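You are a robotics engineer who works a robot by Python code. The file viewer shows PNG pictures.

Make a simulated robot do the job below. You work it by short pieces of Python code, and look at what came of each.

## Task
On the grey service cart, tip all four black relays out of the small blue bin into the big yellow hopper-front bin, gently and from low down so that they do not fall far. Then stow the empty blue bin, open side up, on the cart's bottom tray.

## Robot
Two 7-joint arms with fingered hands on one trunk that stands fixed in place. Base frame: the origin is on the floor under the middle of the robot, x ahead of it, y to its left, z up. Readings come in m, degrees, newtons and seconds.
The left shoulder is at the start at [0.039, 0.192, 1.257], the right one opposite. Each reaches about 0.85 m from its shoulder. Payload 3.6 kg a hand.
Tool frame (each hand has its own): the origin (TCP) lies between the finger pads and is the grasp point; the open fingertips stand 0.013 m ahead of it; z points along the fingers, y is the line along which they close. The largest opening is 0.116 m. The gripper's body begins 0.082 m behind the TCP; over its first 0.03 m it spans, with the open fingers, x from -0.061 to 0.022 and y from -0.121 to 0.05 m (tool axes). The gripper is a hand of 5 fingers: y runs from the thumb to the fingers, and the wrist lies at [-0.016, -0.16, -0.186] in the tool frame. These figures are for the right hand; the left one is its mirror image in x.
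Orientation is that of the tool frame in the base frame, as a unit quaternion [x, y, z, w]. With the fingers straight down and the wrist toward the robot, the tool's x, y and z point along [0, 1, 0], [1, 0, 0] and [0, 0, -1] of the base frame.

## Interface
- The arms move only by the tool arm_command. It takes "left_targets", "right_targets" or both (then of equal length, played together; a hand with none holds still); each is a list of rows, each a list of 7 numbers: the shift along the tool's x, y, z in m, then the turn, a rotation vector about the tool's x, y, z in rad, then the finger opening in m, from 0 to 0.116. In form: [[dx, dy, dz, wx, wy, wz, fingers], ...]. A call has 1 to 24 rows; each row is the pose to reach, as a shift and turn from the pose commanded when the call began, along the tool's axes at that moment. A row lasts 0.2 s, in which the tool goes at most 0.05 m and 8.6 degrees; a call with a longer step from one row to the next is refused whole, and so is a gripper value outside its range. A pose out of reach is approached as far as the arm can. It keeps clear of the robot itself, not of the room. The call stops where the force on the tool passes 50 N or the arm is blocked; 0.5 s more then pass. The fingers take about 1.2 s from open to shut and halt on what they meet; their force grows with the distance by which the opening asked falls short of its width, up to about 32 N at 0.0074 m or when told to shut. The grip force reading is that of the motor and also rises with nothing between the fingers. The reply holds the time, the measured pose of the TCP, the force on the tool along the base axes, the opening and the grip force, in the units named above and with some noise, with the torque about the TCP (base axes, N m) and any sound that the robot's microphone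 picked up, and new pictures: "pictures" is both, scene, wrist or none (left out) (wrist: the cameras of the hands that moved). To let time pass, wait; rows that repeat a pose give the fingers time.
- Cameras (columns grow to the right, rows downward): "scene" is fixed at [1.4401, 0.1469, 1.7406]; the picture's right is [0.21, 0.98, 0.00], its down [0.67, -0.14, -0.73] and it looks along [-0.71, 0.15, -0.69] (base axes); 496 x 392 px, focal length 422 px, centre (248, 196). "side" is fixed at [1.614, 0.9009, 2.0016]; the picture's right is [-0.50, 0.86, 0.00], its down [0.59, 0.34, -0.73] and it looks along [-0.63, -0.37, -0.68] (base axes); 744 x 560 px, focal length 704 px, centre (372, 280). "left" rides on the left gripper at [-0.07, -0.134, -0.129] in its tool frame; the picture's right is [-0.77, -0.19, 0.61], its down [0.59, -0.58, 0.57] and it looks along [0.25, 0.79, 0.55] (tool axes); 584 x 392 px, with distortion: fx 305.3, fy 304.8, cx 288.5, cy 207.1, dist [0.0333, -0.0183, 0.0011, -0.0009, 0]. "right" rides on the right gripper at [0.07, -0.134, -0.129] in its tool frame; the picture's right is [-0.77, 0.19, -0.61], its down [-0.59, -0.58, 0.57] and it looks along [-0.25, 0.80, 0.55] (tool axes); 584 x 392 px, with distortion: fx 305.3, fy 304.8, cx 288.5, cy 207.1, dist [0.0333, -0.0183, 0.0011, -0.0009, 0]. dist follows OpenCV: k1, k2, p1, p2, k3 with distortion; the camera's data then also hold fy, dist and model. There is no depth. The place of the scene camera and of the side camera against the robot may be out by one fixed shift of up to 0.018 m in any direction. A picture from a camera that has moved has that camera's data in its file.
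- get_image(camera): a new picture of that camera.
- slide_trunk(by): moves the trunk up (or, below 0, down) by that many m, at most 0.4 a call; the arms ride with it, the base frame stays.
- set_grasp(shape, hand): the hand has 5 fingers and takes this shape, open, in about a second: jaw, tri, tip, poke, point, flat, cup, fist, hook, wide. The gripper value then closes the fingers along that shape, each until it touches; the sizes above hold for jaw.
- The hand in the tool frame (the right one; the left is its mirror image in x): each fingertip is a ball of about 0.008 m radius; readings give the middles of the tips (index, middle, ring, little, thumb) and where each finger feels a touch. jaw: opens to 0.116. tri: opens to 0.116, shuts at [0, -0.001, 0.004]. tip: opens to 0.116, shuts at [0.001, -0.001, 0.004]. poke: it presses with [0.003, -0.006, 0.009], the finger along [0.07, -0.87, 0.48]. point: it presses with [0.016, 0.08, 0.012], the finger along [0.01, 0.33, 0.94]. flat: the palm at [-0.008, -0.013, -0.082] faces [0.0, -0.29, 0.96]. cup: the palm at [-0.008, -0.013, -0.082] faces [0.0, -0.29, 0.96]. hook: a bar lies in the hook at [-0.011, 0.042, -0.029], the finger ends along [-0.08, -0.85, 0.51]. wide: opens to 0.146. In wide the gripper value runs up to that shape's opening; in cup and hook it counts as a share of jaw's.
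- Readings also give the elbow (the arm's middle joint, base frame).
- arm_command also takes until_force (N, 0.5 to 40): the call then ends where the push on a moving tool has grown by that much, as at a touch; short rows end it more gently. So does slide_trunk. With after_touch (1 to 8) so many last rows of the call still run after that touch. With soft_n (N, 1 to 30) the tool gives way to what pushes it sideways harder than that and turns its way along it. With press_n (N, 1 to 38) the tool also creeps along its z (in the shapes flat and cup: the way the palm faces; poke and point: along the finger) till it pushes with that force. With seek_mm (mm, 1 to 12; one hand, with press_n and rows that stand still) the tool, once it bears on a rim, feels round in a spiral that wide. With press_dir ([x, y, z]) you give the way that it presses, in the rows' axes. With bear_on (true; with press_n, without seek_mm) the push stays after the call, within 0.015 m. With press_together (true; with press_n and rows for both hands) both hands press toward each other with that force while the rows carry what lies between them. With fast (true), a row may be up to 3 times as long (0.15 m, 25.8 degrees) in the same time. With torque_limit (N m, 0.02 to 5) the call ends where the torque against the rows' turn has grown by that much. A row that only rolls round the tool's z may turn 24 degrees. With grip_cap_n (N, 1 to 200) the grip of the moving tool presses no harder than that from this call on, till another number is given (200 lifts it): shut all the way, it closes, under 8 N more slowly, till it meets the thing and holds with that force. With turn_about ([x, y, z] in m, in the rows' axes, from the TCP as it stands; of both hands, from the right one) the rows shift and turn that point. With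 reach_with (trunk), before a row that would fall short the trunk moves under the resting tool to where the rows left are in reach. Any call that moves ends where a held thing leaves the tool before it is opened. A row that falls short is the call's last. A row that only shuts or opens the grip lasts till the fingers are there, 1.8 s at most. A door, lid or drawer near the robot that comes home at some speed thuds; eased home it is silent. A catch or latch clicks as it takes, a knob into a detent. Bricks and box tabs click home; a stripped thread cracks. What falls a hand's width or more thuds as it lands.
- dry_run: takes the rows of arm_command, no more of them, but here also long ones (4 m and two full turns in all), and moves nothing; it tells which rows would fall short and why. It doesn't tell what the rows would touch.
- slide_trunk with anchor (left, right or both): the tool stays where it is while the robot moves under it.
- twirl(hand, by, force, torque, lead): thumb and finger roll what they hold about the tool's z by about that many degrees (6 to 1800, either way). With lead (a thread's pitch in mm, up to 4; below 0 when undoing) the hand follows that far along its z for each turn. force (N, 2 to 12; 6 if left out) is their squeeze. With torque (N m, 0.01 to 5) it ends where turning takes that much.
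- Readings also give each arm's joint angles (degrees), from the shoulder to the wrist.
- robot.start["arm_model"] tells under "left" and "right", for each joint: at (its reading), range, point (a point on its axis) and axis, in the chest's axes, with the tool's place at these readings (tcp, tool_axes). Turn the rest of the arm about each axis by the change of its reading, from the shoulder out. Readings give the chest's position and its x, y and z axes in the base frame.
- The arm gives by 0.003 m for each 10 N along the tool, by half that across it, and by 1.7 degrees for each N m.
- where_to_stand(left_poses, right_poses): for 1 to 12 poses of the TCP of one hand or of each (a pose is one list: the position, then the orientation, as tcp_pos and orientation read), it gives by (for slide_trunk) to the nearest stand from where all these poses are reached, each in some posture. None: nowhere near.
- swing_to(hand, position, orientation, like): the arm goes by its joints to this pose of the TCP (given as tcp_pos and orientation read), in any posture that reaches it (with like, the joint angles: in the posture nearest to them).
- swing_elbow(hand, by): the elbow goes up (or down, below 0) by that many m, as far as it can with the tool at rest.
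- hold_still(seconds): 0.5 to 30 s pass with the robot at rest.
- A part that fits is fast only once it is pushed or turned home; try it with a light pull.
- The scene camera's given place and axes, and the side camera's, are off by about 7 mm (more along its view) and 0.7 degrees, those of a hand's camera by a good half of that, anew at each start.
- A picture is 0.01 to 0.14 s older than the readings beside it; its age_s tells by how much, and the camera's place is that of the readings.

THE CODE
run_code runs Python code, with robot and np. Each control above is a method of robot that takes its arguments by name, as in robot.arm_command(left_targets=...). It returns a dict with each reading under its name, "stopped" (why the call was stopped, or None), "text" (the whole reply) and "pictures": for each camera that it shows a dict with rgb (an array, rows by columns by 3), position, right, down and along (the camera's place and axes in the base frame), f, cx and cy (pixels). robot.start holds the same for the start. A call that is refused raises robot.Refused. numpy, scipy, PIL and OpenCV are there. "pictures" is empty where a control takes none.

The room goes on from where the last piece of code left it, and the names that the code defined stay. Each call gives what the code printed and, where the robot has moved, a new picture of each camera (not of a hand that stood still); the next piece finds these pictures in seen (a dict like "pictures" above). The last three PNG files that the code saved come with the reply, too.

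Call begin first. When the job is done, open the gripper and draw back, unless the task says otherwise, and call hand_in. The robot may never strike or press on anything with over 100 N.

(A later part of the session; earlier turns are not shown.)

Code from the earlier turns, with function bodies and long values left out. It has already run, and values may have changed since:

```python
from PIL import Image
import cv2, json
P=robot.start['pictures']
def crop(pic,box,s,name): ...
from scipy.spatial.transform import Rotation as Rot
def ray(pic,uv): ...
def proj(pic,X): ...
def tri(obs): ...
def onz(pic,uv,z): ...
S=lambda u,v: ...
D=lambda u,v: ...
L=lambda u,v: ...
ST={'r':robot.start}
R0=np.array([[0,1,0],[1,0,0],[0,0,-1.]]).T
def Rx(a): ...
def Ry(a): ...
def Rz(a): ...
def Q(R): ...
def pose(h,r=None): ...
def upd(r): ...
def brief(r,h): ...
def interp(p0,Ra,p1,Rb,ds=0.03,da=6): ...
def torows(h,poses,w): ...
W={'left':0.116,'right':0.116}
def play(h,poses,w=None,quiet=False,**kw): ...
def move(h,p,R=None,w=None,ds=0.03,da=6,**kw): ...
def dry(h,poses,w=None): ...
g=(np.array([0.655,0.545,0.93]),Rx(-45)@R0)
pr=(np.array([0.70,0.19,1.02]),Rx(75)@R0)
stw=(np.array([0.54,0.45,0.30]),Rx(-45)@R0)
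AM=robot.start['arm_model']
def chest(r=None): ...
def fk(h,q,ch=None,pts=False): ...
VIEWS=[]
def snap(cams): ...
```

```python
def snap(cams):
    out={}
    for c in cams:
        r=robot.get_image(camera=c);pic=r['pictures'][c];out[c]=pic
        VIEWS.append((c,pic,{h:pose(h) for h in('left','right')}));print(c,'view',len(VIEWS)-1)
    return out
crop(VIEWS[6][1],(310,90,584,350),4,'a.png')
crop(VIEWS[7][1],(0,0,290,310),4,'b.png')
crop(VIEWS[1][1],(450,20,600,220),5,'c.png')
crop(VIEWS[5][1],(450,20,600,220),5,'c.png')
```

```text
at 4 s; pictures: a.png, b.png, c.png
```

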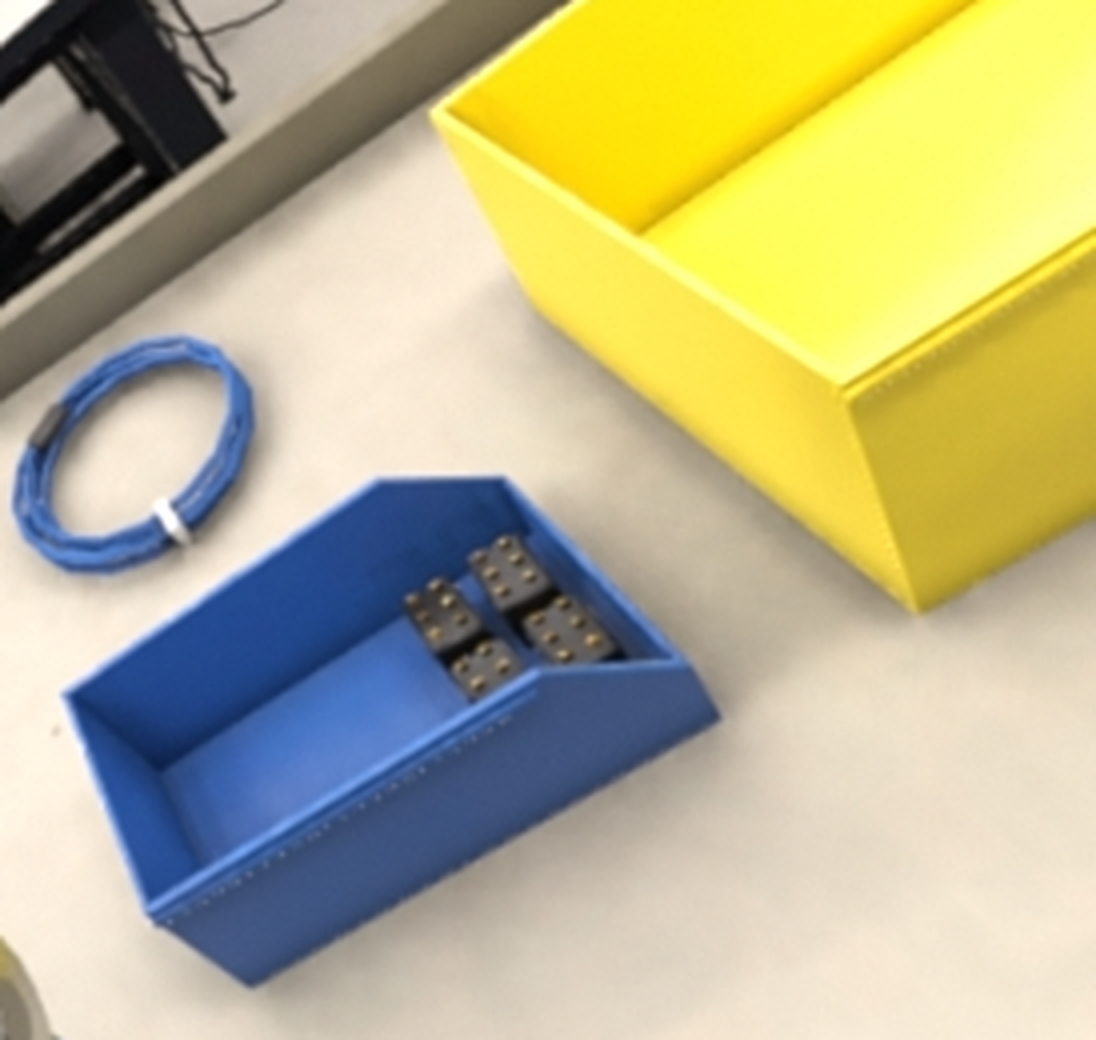

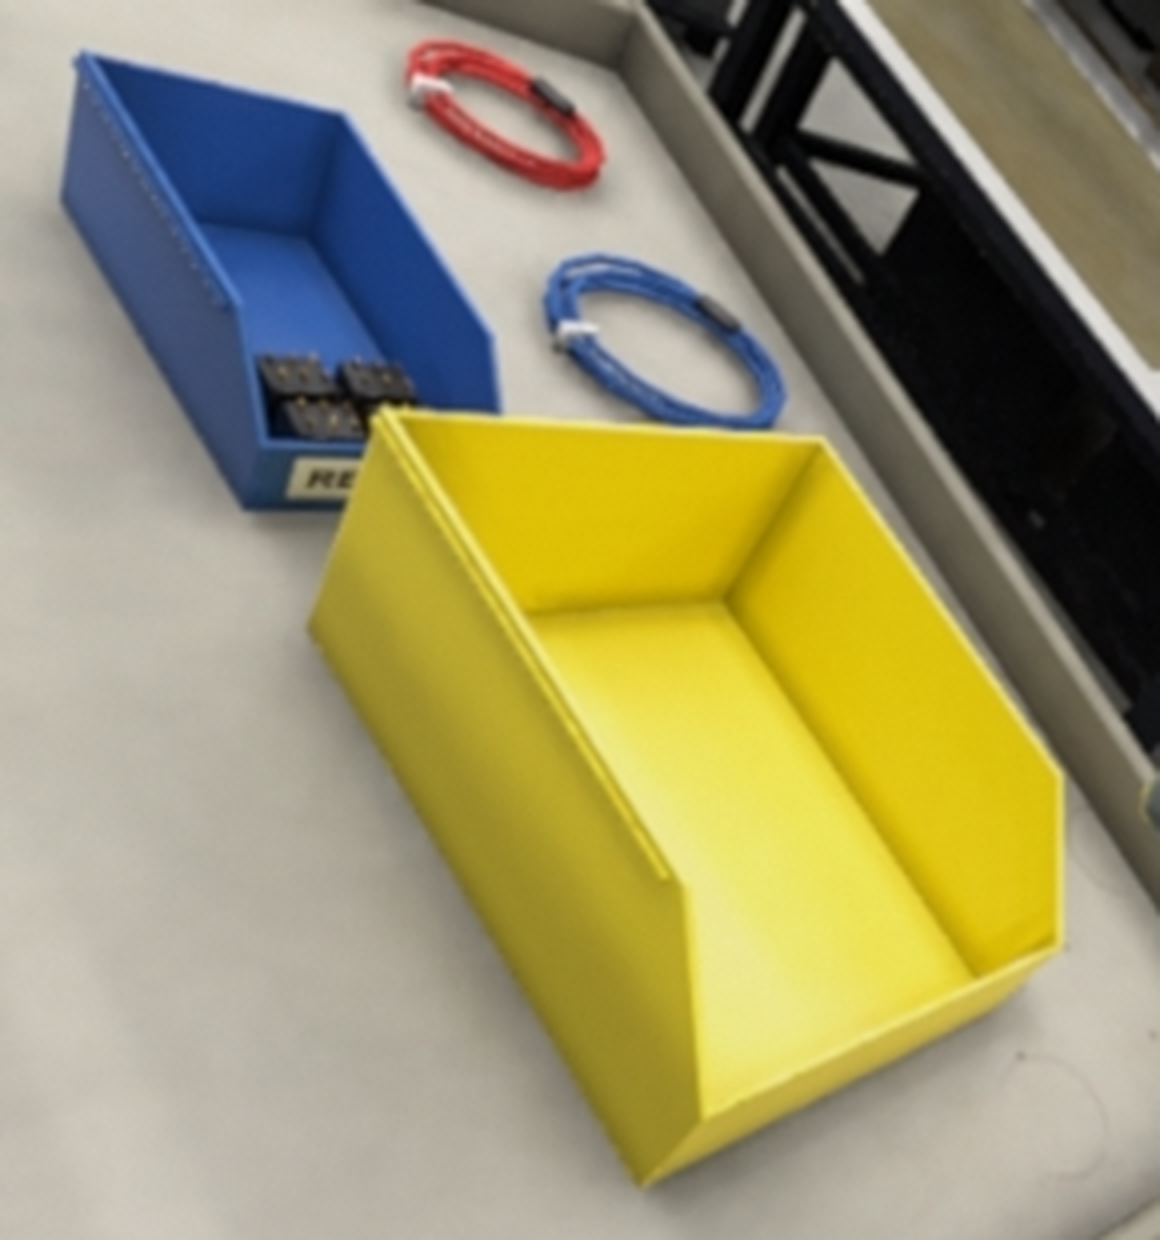

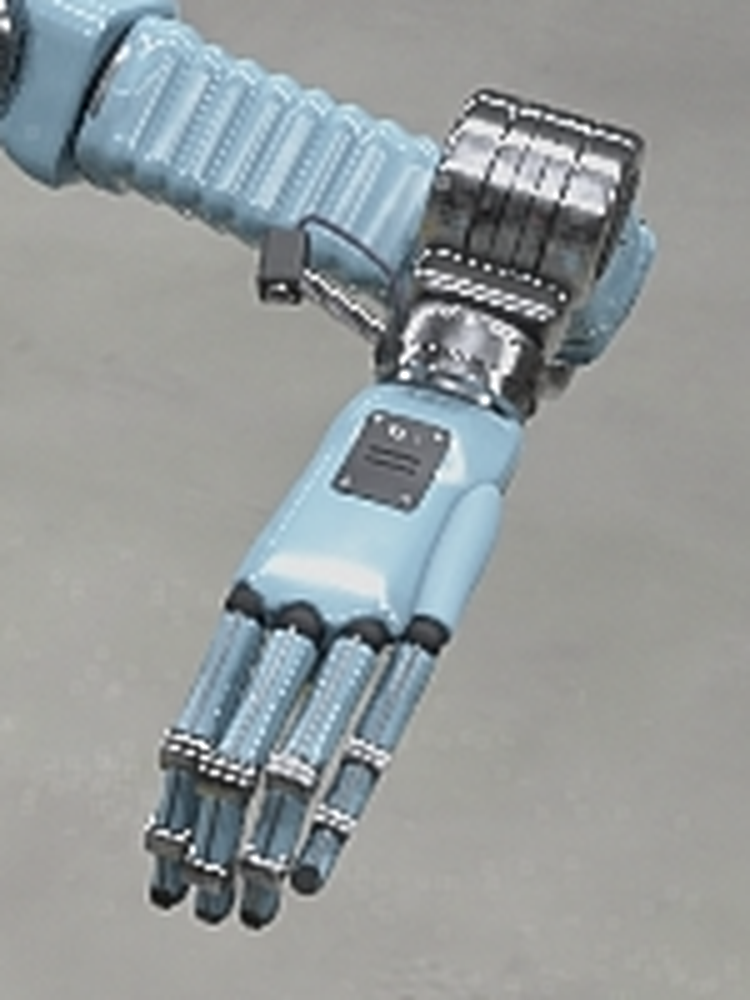

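```python
from scipy.optimize import least_squares
def cp(vi,x0,y0,s):return lambda u,v:(vi,(x0+u/s-.5,y0+v/s-.5))
S=cp(0,80,120,3);D=cp(1,200,190,3.5);L=cp(2,290,90,4);L2=cp(6,310,90,4);R2=cp(7,0,0,4);D2=cp(5,450,20,5)
OB={('Y','btn'):[S(550,182),D(672,207),L(603,562),L2(845,392),R2(387,409)],
('Y','btf'):[S(614,355),D(491,418),L(393,330),L2(432,113),R2(824,438)],
('Y','bbf'):[S(605,455),D(496,556),L2(533,305)],
('Y','bbn'):[D(668,357),L(690,688),L2(918,614),R2(307,630)],
('Y','ftn'):[S(244,277),D(308,143),R2(702,1122)],
('Y','ftf'):[S(258,466),D(117,318),L(882,83),R2(1062,946)],
('Y','fbf'):[S(270,514),D(128,391)],
('Y','fbn'):[R2(642,1190)],
('Y','cf'):[S(330,403),D(186,279),L(738,75),R2(1062,773)],
('Y','cn'):[S(303,217),D(382,95),L(1090,247),R2(685,886)],
('B','btn'):[S(818,183),D(1043,415),L(192,888),L2(149,913),R2(83,51)],
('B','btf'):[S(860,260),D(968,533),L(137,738),L2(64,694),R2(344,112)],
('B','bbf'):[S(849,316),D(957,614)],
('B','bbn'):[D(1031,497),L(262,937),L2(252,987),R2(62,200)],
('B','ftn'):[S(619,241),D(758,349),L(533,720),L2(688,662),R2(262,443)],
('B','ftf'):[S(646,318),D(678,449),L(438,588),L2(503,477)],
('B','fbf'):[S(649,349),D(678,493)],
('B','fbn'):[L(565,757),L2(722,717),R2(245,509)],
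('B','cn'):[S(663,205),D(815,325),L(437,727),L2(533,670),R2(240,305)],
('B','cf'):[S(697,284),D(735,428),L(350,592),L2(378,479),R2(494,337)]}
# bin frame: origin middle of the bottom, x across (away from robot), y toward the back wall
def binpts(w,l,h,hf,c):
    d={}
    for k,sx in(('n',-1),('f',1)):
        d['bt'+k]=[sx*w/2,l/2,h];d['bb'+k]=[sx*w/2,l/2,0];d['ft'+k]=[sx*w/2,-l/2,hf];d['fb'+k]=[sx*w/2,-l/2,0];d['c'+k]=[sx*w/2,-l/2+c,h]
    return {k:np.array(v) for k,v in d.items()}
CN=['scene','side','left','right']
def corr(pic,e):
    B=np.array([pic['right'],pic['down'],pic['along']]).T
    q=dict(pic);q['position']=np.array(pic['position'])+B@e[:3]
    B2=B@Rot.from_rotvec(e[3:6]).as_matrix();q['right'],q['down'],q['along']=B2.T
    return q
def camfix(c,pic,x):
    i=CN.index(c);q=corr(pic,x[6*i:6*i+6])
    if i<2:q['position']=q['position']+x[24:27]
    return q
lp,lR=VIEWS[5][2]['left']
KN=[(lp+lR@np.array(t),o) for t,o in[([-0.0093,0.0655,0.005],D2(168,895)),([0.0097,0.0656,0.005],D2(211,909)),([0.0288,0.0665,0.0],D2(258,912)),([0.0438,0.066,-0.02],D2(309,877))]]
FREE={'c1':[(0,(120,168)),(1,(307,173))],'c2':[(0,(95,357)),(1,(127,307))],
'box1':[(0,(90+381/3.5,320+222/3.5)),(1,(100+552/3,280+510/3))],'box2':[(0,(90+779/3.5,320+167/3.5)),(1,(100+908/3,280+737/3))],
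'bar1':[(0,(90+384/3.5,320+182/3.5)),(1,(100+597/3,280+487/3))],'bar2':[(0,(90+615/3.5,320+151/3.5)),(1,(100+805/3,280+615/3))]}
def res(x):
    r=[];cache={}
    def cam(vi):
        if vi not in cache:cache[vi]=camfix(VIEWS[vi][0],VIEWS[vi][1],x)
        return cache[vi]
    z=x[27]
    for (b,k),obs in OB.items():
        v=x[28:36] if b=='Y' else x[36:44]
        X=np.array([v[0],v[1],z])+Rz(v[2])@binpts(*v[3:])[k]
        for vi,uv in obs:r+=list((proj(cam(vi),X)[0]-uv)/0.7)
    for X,(vi,uv) in KN:r+=list((proj(cam(vi),X)[0]-uv)/1.5)
    for k,obs in FREE.items():
        X,_=tri([(cam(vi),uv) for vi,uv in obs])
        for vi,uv in obs:r+=list((proj(cam(vi),X)[0]-uv)/1.2)
    for i in range(4):
        s=1 if i<2 else 0.55
        r+=list(x[6*i:6*i+3]/(0.007*s))+list(x[6*i+3:6*i+6]/np.radians(0.7*s))
    r+=list(x[24:27]/0.01)
    return np.array(r)
x0=np.r_[np.zeros(27),0.88,0.705,0.215,0,0.21,0.28,0.125,0.06,0.06,0.657,0.517,0,0.105,0.19,0.075,0.04,0.04]
sol=least_squares(res,x0,loss='soft_l1',x_scale=0.01);XC=sol.x
print(np.sqrt(np.mean(sol.fun**2)));print(XC[:24].reshape(4,6),XC[24:27]);print('z',XC[27],'Y',XC[28:36],'B',XC[36:44])
print(np.sqrt(np.diag(np.linalg.inv(sol.jac.T@sol.jac)))[27:])
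V=lambda vi:camfix(VIEWS[vi][0],VIEWS[vi][1],XC)
for k,obs in FREE.items():print(k,*tri([(V(vi),uv) for vi,uv in obs]))
print(tri([(V(0),(425,141)),(V(1),(669,327))]))
```

```text
0.7349024653526703
[[-0.0002 -0.0018  0.0098  0.0142 -0.0112  0.0057]
 [-0.0003 -0.0004 -0.0084 -0.0087 -0.0034 -0.0057]
 [ 0.0007 -0.0029 -0.0008 -0.004  -0.0095  0.0068]
 [-0.0004  0.0017  0.0019 -0.0046 -0.0022  0.0024]] [-0.0043  0.0057  0.0027]
z 0.8845020938513349 Y [0.7009 0.2175 0.0207 0.2101 0.2801 0.1231 0.0603 0.063 ] B [ 0.651   0.5193 -0.0089  0.1036  0.1896  0.0761  0.0388  0.0383]
[0.0032 0.003  0.0024 0.2462 0.0014 0.0016 0.0011 0.0015 0.001  0.0029 0.0019 0.2857 0.0008 0.0012 0.0009 0.001  0.0007]
c1 [ 0.3533 -0.0366  0.9235] [0.0019, 0.0019]
c2 [ 0.9745 -0.0722  0.9378] [0.0018, 0.0018]
box1 [0.7437 0.0964 0.2188] [0.0001, 0.0001]
box2 [0.7745 0.5123 0.2219] [0.0002, 0.0002]
bar1 [0.683  0.1033 0.1821] [0.002, 0.002]
bar2 [0.6951 0.355  0.1716] [0.0029, 0.0029]
(array([0.4385, 0.9348, 0.9334]), [0.0019, 0.0019])
at 4 s; pictures: none, as the robot has not moved
```

```python
pr_=[(np.array([0.40,-0.3,1.2]),Rz(10)@R0),(np.array([0.30,-0.45,1.12]),R0)]
dry('right',pr_)
pl_=[(np.array([0.24,0.6,1.12]),Rz(10)@R0)]
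dry('left',pl_)
```

```text
every row is in reach
right fingertips at the last pose, as now bent (base frame): [[0.365, -0.438, 1.11], [0.365, -0.457, 1.11], [0.365, -0.475, 1.115], [0.365, -0.491, 1.135], [0.232, -0.446, 1.111]]
every row is in reach
left fingertips at the last pose, as now bent (base frame): [[0.306, 0.605, 1.117], [0.303, 0.624, 1.118], [0.3, 0.642, 1.123], [0.297, 0.657, 1.143], [0.173, 0.591, 1.119]]
at 4 s; pictures: scene, side
```

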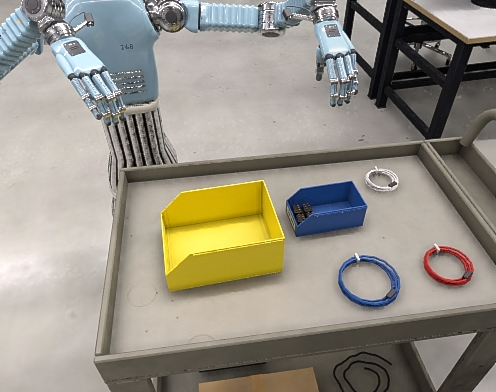

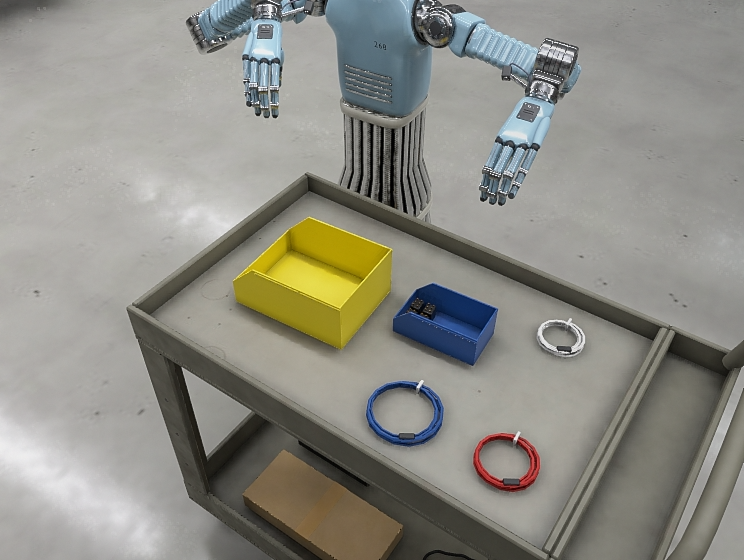

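```python
for p,R in pr_:move('right',p,R)
for p,R in pl_:move('left',p,R)
TR=[chest()]
def trunk(by,**kw):
    r=upd(robot.slide_trunk(by=by,**kw));TR.append(chest())
    print('trunk',r['stopped'],r.get('chest position'),r.get('chest axes'),r.get('trunk travel left (down, up)'))
    for h in('left','right'):brief(r,h)
    return r
r=trunk(-0.1)
print(r['text'])
```

```text
t 6.4 stop None right pos [0.4013, -0.298, 1.198] q [0.643, 0.766, 0.006, -0.003] F [0.3, 0.5, 0.4] T [-0.03, 0.01, -0.01] w 0.1157 g 0.1 elb [0.1072, -0.486, 1.1744] j [15.6, 70.0, 32.2, 134.7, 78.7, -94.8, 30.0]
t 8.4 stop None right pos [0.296, -0.4503, 1.1212] q [0.707, 0.707, -0.001, 0.0] F [0.2, 0.0, 1.4] T [-0.01, 0.0, 0.01] w 0.1157 g 0.0 elb [-0.0448, -0.4428, 1.0837] j [-17.3, 48.6, 65.6, 131.9, 78.7, -94.7, 0.7]
t 10.9 stop None left pos [0.2411, 0.6013, 1.1243] q [0.642, 0.766, 0.002, -0.003] F [0.8, 0.5, 0.7] T [0.0, 0.03, 0.0] w 0.1161 g 0.1 elb [-0.0785, 0.451, 1.1123] j [-25.1, 51.8, 76.2, 107.2, 79.4, -90.9, -16.9]
trunk None [0.0351, 0.0001, 1.1585] [[0.9934, 0.0, -0.1148], [0.0, 1.0, 0.0], [0.1148, 0.0, 0.9934]] [-0.35, 0.412]
t 12.6 stop None left pos [0.2394, 0.6026, 1.0235] q [0.642, 0.766, 0.001, -0.003] F [0.0, 0.5, 1.2] T [0.0, -0.03, 0.03] w 0.1161 g 0.0 elb [-0.0894, 0.4438, 1.0286] j [-30.2, 50.7, 79.3, 107.5, 84.7, -86.4, -18.0]
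t 12.6 stop None right pos [0.2983, -0.449, 1.0187] q [0.707, 0.707, -0.001, 0.001] F [-0.1, 0.2, 0.2] T [0.0, 0.0, 0.0] w 0.1157 g 0.2 elb [-0.0783, -0.4435, 1.0127] j [-27.9, 50.1, 69.9, 133.3, 84.2, -84.0, 1.0]
time_s: 12.6
left_tcp_pos: [0.2394, 0.6026, 1.0235]
left_orientation: [0.642, 0.766, 0.001, -0.003]
left_contact_force: [0.0, 0.5, 1.2]
left_ft_torque: [0.0, -0.03, 0.03]
left_width: 0.1161
left_gripper_force: 0.0
left_shape: jaw
left_fingertips: [[-0.0093, 0.0653, 0.006], [0.0097, 0.0656, 0.0052], [0.0288, 0.0665, 0.0003], [0.0438, 0.066, -0.02], [0.0003, -0.0669, 0.004]]
left_joint angles: [-30.2, 50.7, 79.3, 107.5, 84.7, -86.4, -18.0]
left_elbow: [-0.0894, 0.4438, 1.0286]
right_tcp_pos: [0.2983, -0.449, 1.0187]
right_orientation: [0.707, 0.707, -0.001, 0.001]
right_contact_force: [-0.1, 0.2, 0.2]
right_ft_torque: [0.0, 0.0, 0.0]
right_width: 0.1157
right_gripper_force: 0.2
right_shape: jaw
right_fingertips: [[0.0089, 0.0659, 0.0044], [-0.0092, 0.0661, 0.0056], [-0.0283, 0.0659, 0.0001], [-0.044, 0.0662, -0.0196], [-0.0001, -0.0678, 0.004]]
right_joint angles: [-27.9, 50.1, 69.9, 133.3, 84.2, -84.0, 1.0]
right_elbow: [-0.0783, -0.4435, 1.0127]
trunk travel left (down, up): [-0.35, 0.412]
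chest position: [0.0351, 0.0001, 1.1585]
chest axes: [[0.9934, 0.0, -0.1148], [0.0, 1.0, 0.0], [0.1148, 0.0, 0.9934]]
at 13 s; pictures: scene, right, left, side
```

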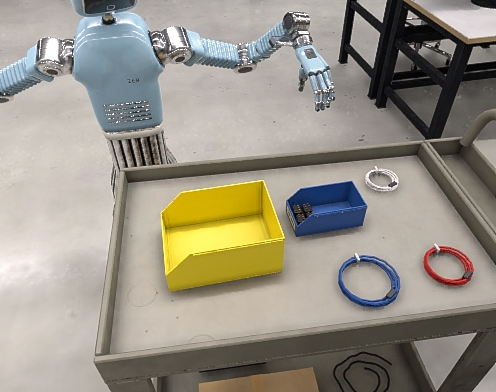

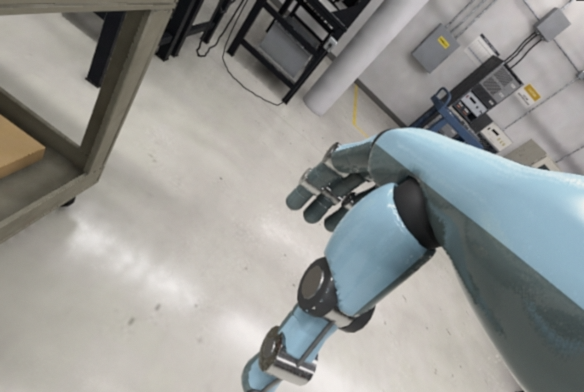

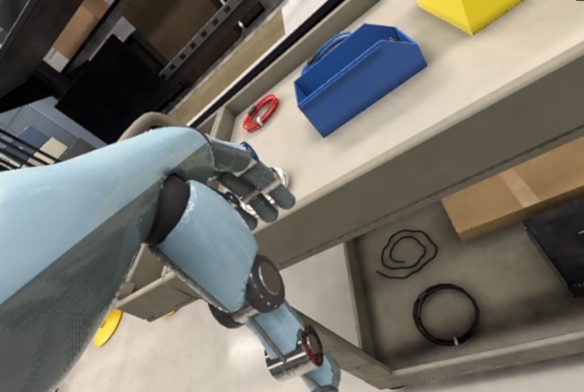

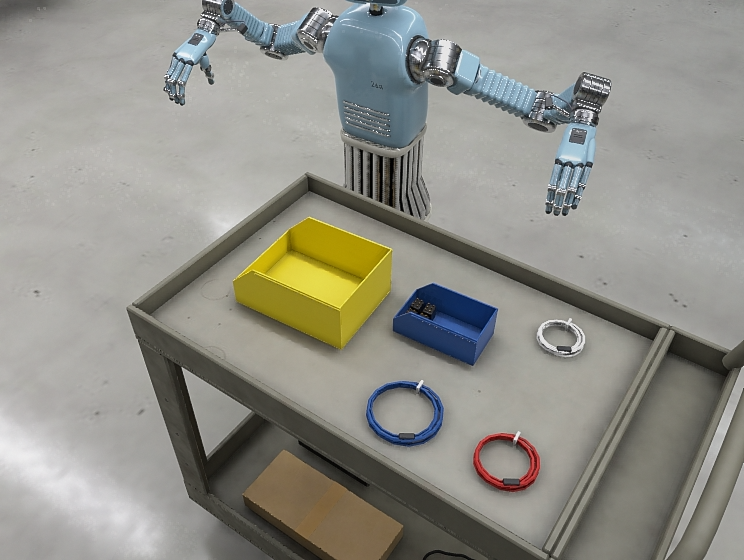

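```python
snap(['left','right'])
trunk(-0.12);snap(['left'])
trunk(-0.12);snap(['left','right','side'])
```

```text
left view 8
right view 9
trunk None [0.0708, -0.0005, 1.0368] [[0.9717, 0.0, -0.2364], [0.0, 1.0, -0.0001], [0.2364, 0.0001, 0.9717]] [-0.23, 0.532]
t 14.7 stop None left pos [0.2391, 0.6022, 0.9036] q [0.642, 0.766, 0.001, -0.003] F [-0.3, 0.7, -0.3] T [0.0, -0.01, 0.02] w 0.1161 g 0.1 elb [-0.0898, 0.4281, 0.9206] j [-33.2, 46.7, 85.1, 108.0, 91.4, -83.5, -21.3]
t 14.7 stop None right pos [0.2969, -0.4494, 0.8994] q [0.707, 0.707, -0.003, 0.002] F [0.1, 0.6, -0.1] T [0.01, -0.02, -0.04] w 0.1157 g 0.0 elb [-0.0947, -0.4226, 0.9254] j [-34.5, 45.9, 78.7, 135.2, 91.6, -77.5, -2.8]
left view 10
trunk None [0.1195, 0.0002, 0.9184] [[0.9184, 0.0, -0.3957], [0.0, 1.0, 0.0], [0.3957, 0.0, 0.9184]] [-0.11, 0.652]
t 16.6 stop None left pos [0.2402, 0.6021, 0.7834] q [0.643, 0.766, -0.001, -0.001] F [0.2, 0.3, 0.4] T [0.04, 0.02, -0.02] w 0.1161 g 0.0 elb [-0.0827, 0.4006, 0.8183] j [-34.7, 40.5, 90.5, 106.8, 100.0, -80.2, -27.6]
t 16.6 stop None right pos [0.2974, -0.4496, 0.7798] q [0.707, 0.707, -0.003, 0.003] F [-0.7, 0.1, 0.0] T [-0.02, 0.0, 0.0] w 0.1157 g 0.0 elb [-0.1049, -0.3808, 0.8305] j [-38.6, 36.7, 86.6, 136.5, 101.3, -71.3, -11.4]
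left view 11
right view 12
side view 13
at 17 s; pictures: scene, right, left, side
```

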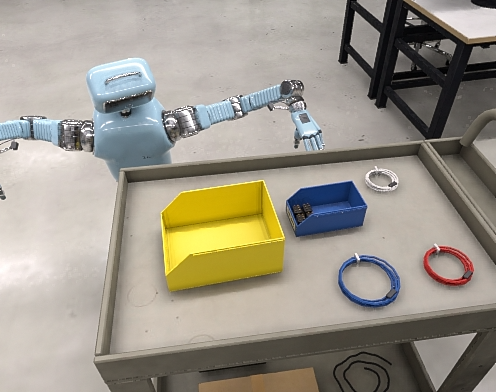

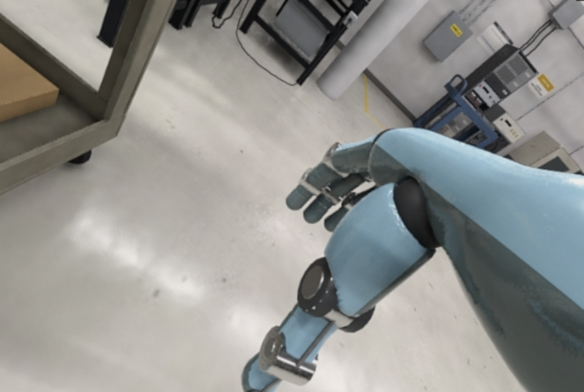

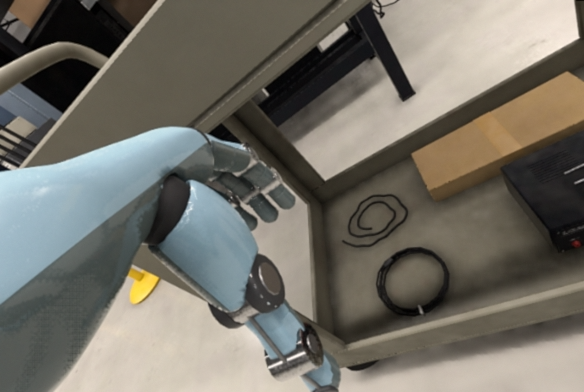

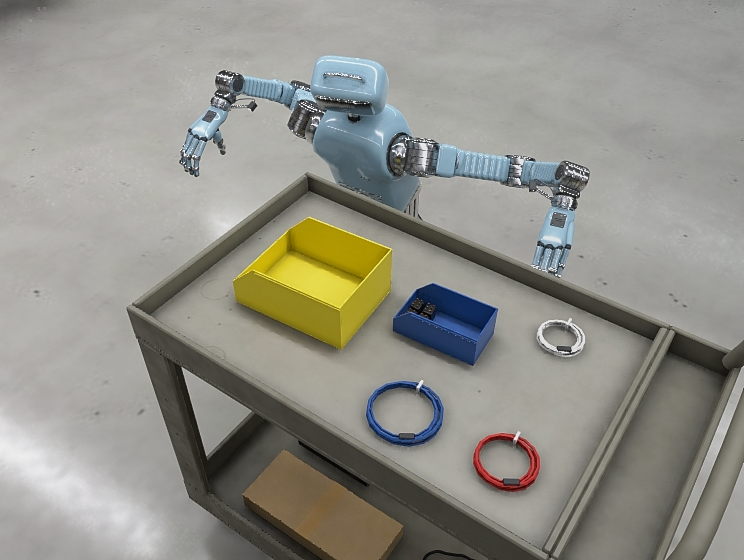

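```python
snap(['scene'])
crop(VIEWS[14][1],(60,40,220,200),6,'a.png')
crop(VIEWS[13][1],(270,40,460,230),5,'b.png')
crop(VIEWS[11][1],(280,40,584,392),3.5,'c.png')
```

```text
scene view 14
at 17 s; pictures: a.png, b.png, c.png
```

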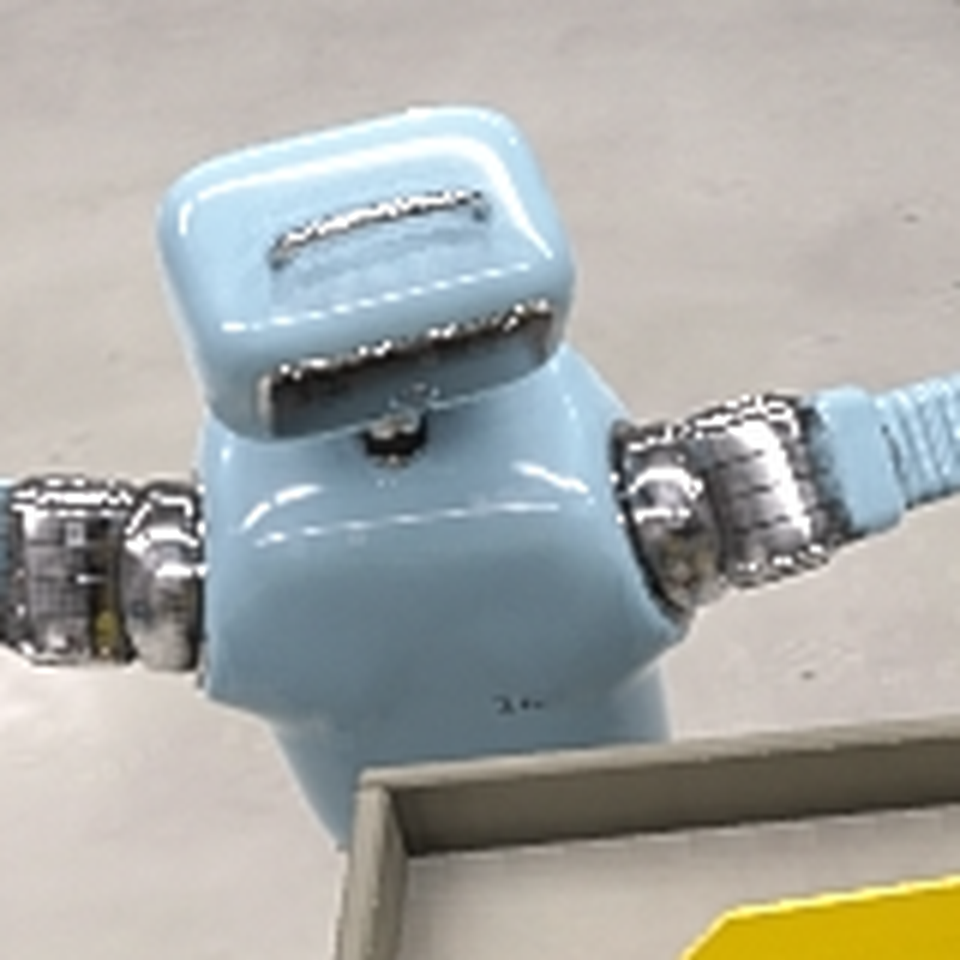

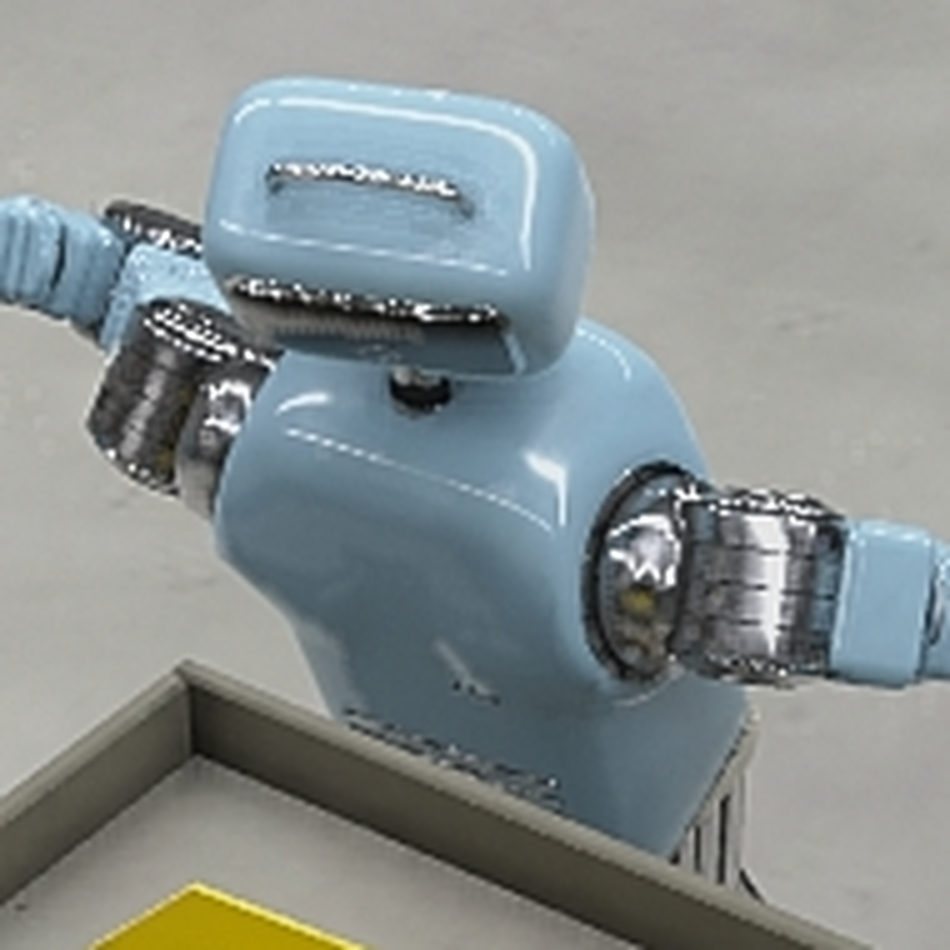

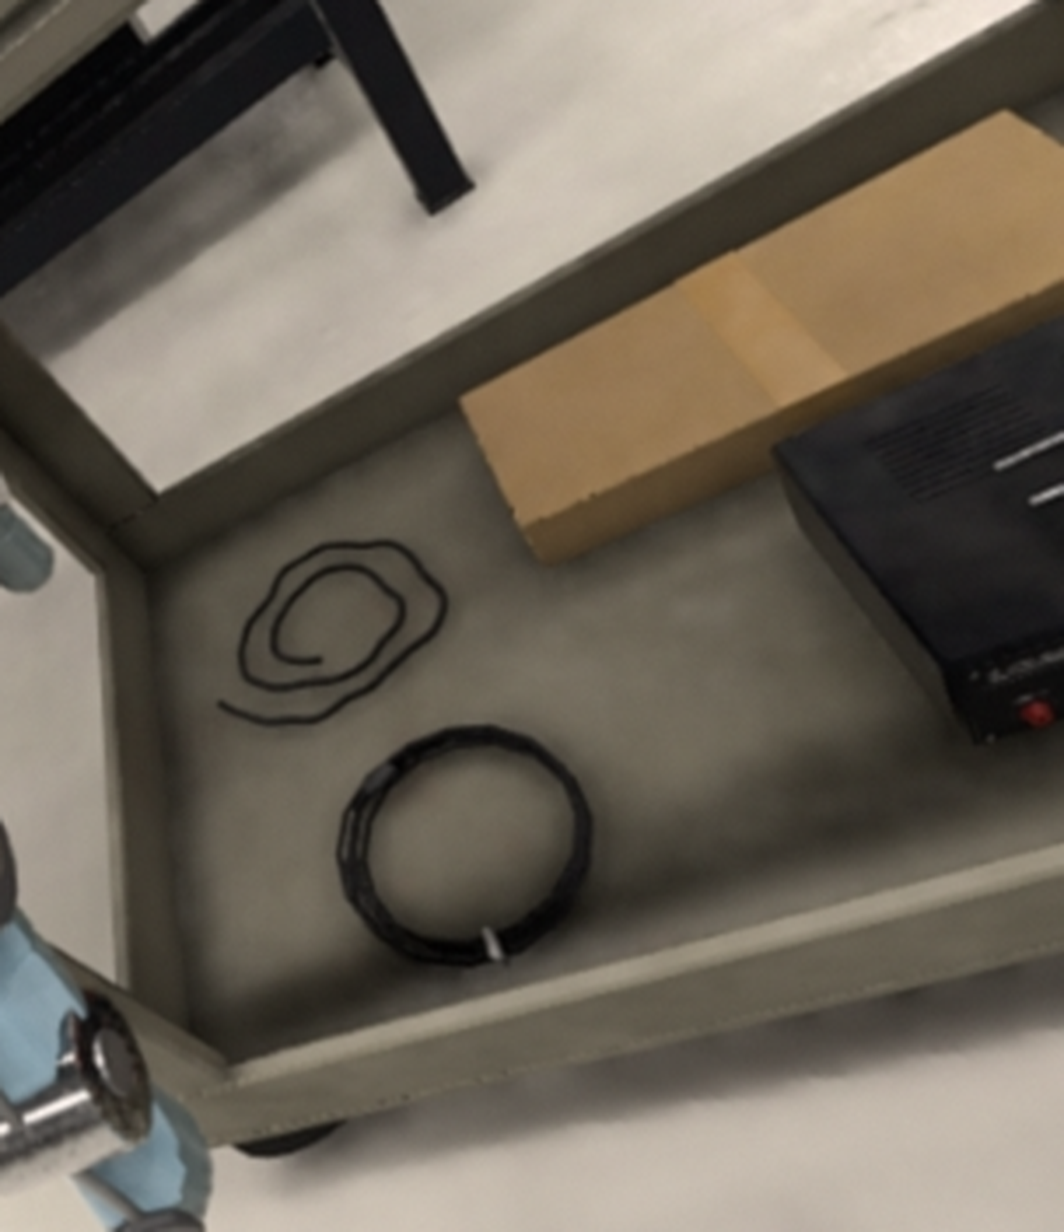

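```python
a=cp(14,60,40,6);b=cp(13,270,40,5)
def T(obs):return tri([(V(vi),uv) for vi,uv in obs])
c,C=chest();HEAD=[]
for o in ([a(272,378),b(228,282)],[a(553,308),b(503,320)],[a(275,430),b(262,345)],[a(550,360),b(517,365)],[a(395,440),b(420,392)],[a(275,262),b(272,187)],[a(482,212),b(470,208)],[a(522,704),b(475,692)]):
    X,e=T(o);HEAD.append(C.T@(X-c));print(X,e,HEAD[-1])
dry('left',[(np.array([0.27,0.52,0.62]),Rz(-15)@R0)])
move('left',[0.27,0.52,0.62],Rz(-15)@R0)
snap(['left'])
crop(VIEWS[15][1],(230,0,584,392),3.2,'a.png')
crop(VIEWS[8][1],(300,130,584,392),4,'b.png')
```

```text
[ 0.2926 -0.0391  1.1196] [0.0001, 0.0001] [ 0.0793 -0.0393  0.2532]
[0.2444 0.0948 1.114 ] [0.0004, 0.0004] [0.0373 0.0946 0.2291]
[ 0.247  -0.0517  1.0618] [0.0034, 0.0034] [ 0.0604 -0.0519  0.1821]
[0.2171 0.087  1.0715] [0.0005, 0.0005] [0.0291 0.0868 0.1793]
[ 0.1642 -0.0059  1.0029] [0.001, 0.001] [ 0.0076 -0.0061  0.0953]
[ 0.2652 -0.028   1.1637] [0.0009, 0.0009] [ 0.0367 -0.0282  0.2829]
[0.2332 0.069  1.1632] [0.0003, 0.0003] [0.0075 0.0688 0.2698]
[0.1683 0.0308 0.8187] [0.001, 0.001] [ 0.0843  0.0306 -0.0723]
every row is in reach
left fingertips at the last pose, as now bent (base frame): [[0.331, 0.495, 0.614], [0.335, 0.513, 0.614], [0.34, 0.53, 0.619], [0.344, 0.546, 0.639], [0.204, 0.538, 0.615]]
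t 18.5 stop None left pos [0.2711, 0.5212, 0.6173] q [0.792, 0.61, 0.001, -0.001] F [-0.5, -0.5, -0.2] T [0.01, -0.01, 0.02] w 0.1161 g 0.0 elb [-0.0602, 0.3618, 0.7351] j [-22.6, 29.1, 68.7, 107.8, 97.5, -80.7, -57.1]
left view 15
at 18 s; pictures: scene, left, side, a.png, b.png
```

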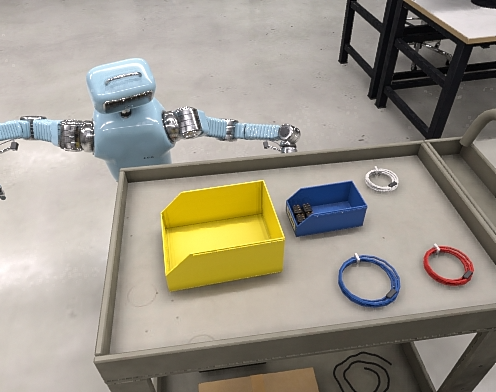

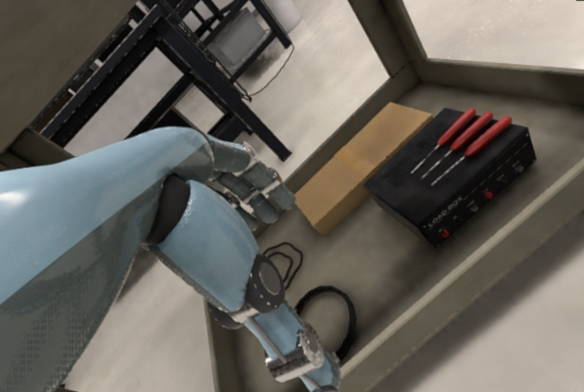

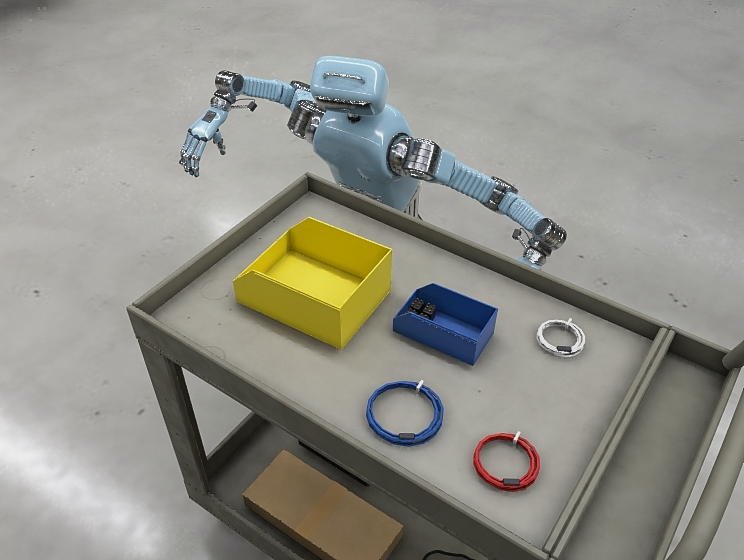

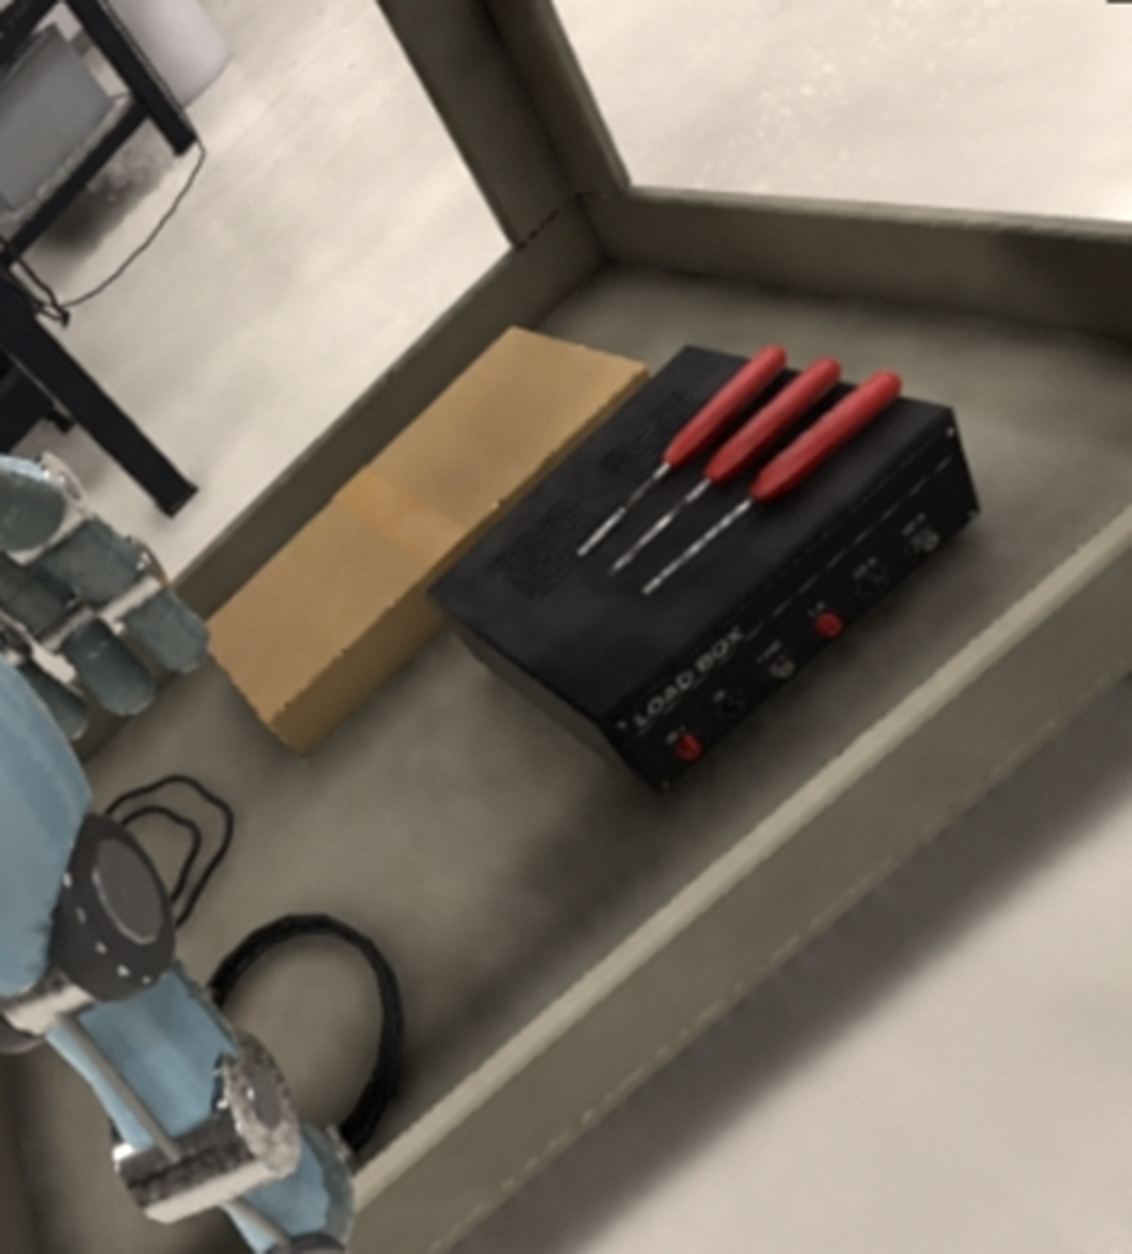

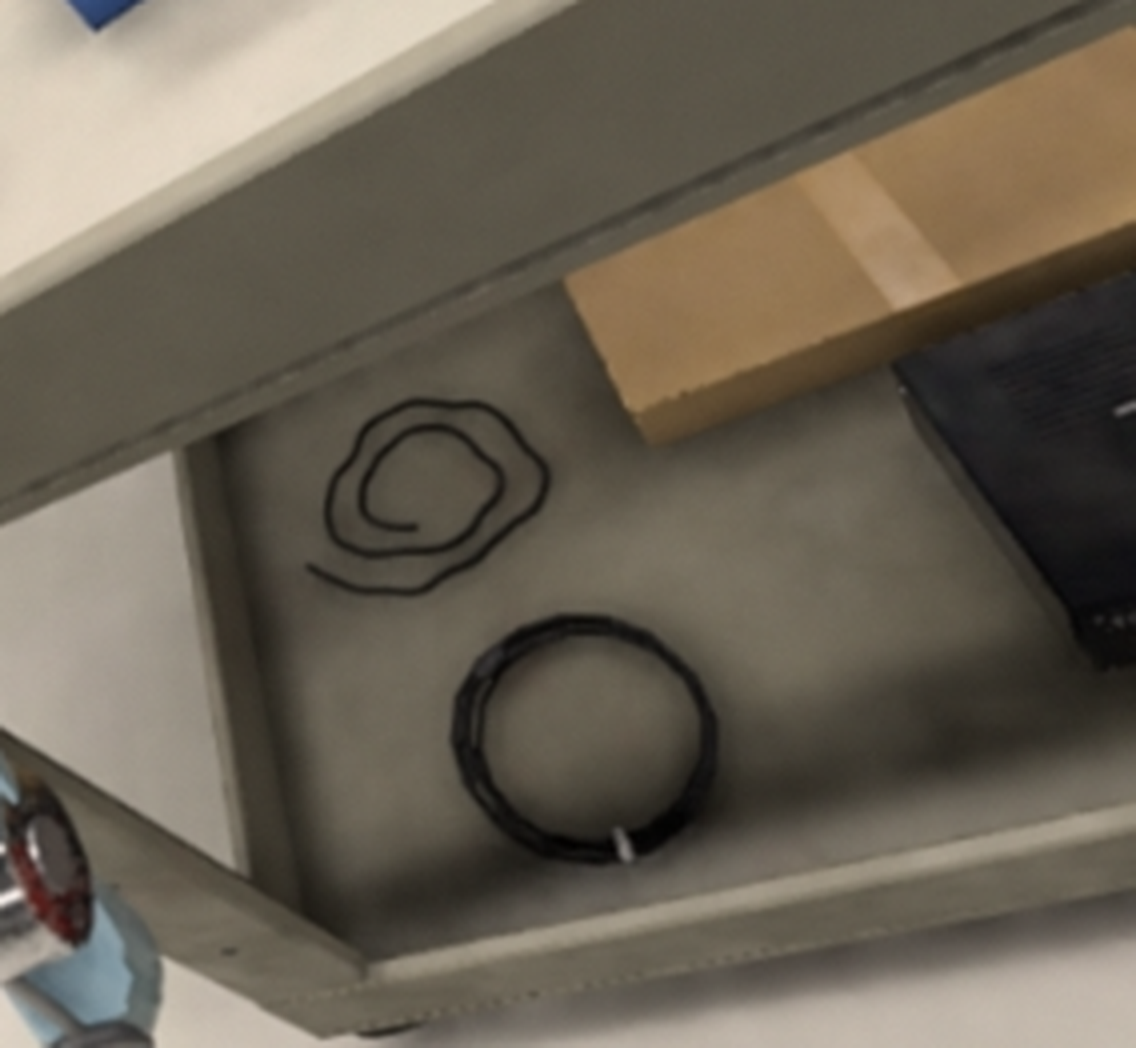

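```python
e8=cp(8,300,130,4);e11=cp(11,280,40,3.5);e15=cp(15,230,0,3.2);sc=cp(0,90,320,3.5);sd=cp(1,100,280,3)
BT={'carton near-left top':[e8(632,413),e11(520,528),e15(268,723),sc(779,167),sd(908,737)],
'carton near-left bot':[e8(652,446),e11(547,564),e15(303,756)],
'carton near-right top':[e15(648,368),sc(381,222),sd(552,510)],
'carton far-right top':[e11(1005,110),e15(513,327),sd(430,645)],
'load far-left top':[e8(890,363),e11(772,448),e15(428,593)],
'load near-left top':[e8(1073,625),e11(945,673),e15(600,720)],
'load near-left bot':[e8(1098,669),e11(977,742),e15(661,793)],
'wire end':[e8(308,568),e11(220,705),sc(1055,155)],
'wire end2':[e8(416,527),e11(321,660),sc(961,168)],
'coil tie':[e8(625,845),e11(492,945)],
'near rim/leg':[e8(365,967),e11(228,1068)],
}
for k,o in BT.items():print(k,*T(o))
```

```text
carton near-left top [0.7719 0.513  0.22  ] [0.0028, 0.0026, 0.0016, 0.0016, 0.0033]
carton near-left bot [0.7661 0.5139 0.1726] [0.0021, 0.0011, 0.001]
carton near-right top [0.7421 0.0941 0.2186] [0.0006, 0.001, 0.0009]
carton far-right top [0.9201 0.0817 0.2202] [0.0016, 0.0022, 0.0011]
load far-left top [0.6911 0.3578 0.2631] [0.0024, 0.0009, 0.0024]
load near-left top [0.477  0.3791 0.2946] [0.0025, 0.0011, 0.0035]
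load near-left bot [0.4967 0.3677 0.1774] [0.0013, 0.0003, 0.0014]
wire end [0.7975 0.8254 0.1667] [0.0018, 0.0008, 0.0025]
wire end2 [0.7902 0.7181 0.1668] [0.0011, 0.0003, 0.0014]
coil tie [0.4785 0.6663 0.1864] [0.0008, 0.0008]
near rim/leg [0.4321 0.8489 0.2475] [0.0004, 0.0004]
at 18 s; pictures: none, as the robot has not moved
```

```python
def ortho(pic,z,xr,yr,s=1000,grid=0.05):
    xs=np.arange(xr[1],xr[0],-1/s);ys=np.arange(yr[1],yr[0],-1/s)
    X,Y=np.meshgrid(xs,ys,indexing='ij');pts=np.stack([X.ravel(),Y.ravel(),np.full(X.size,z)],1)
    uv=proj(pic,pts).reshape(X.shape+(2,)).astype(np.float32)
    im=cv2.remap(np.asarray(pic['rgb']).astype(np.uint8),uv[...,0],uv[...,1],cv2.INTER_CUBIC)
    im=np.ascontiguousarray(im)
    for x in np.arange(np.ceil(xr[0]/grid)*grid,xr[1],grid):
        r=int((xr[1]-x)*s);cv2.line(im,(0,r),(im.shape[1],r),(0,255,255),1);cv2.putText(im,f'{x:.2f}',(0,r-2),0,0.45,(255,255,0),1)
    for y in np.arange(np.ceil(yr[0]/grid)*grid,yr[1],grid):
        c_=int((yr[1]-y)*s);cv2.line(im,(c_,0),(c_,im.shape[0]),(0,255,255),1);cv2.putText(im,f'{y:.2f}',(c_+2,12),0,0.45,(255,255,0),1)
    return im
Image.fromarray(ortho(V(11),0.168,(0.3,1.0),(0.1,0.95),1300)).save('a.png')
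Image.fromarray(ortho(V(15),0.243,(0.3,1.0),(-0.1,0.75),1300)).save('b.png')
Image.fromarray(ortho(V(1),0.886,(0.3,1.05),(-0.15,1.0),1100)).save('c.png')
```

```text
at 18 s; pictures: a.png, b.png, c.png
```

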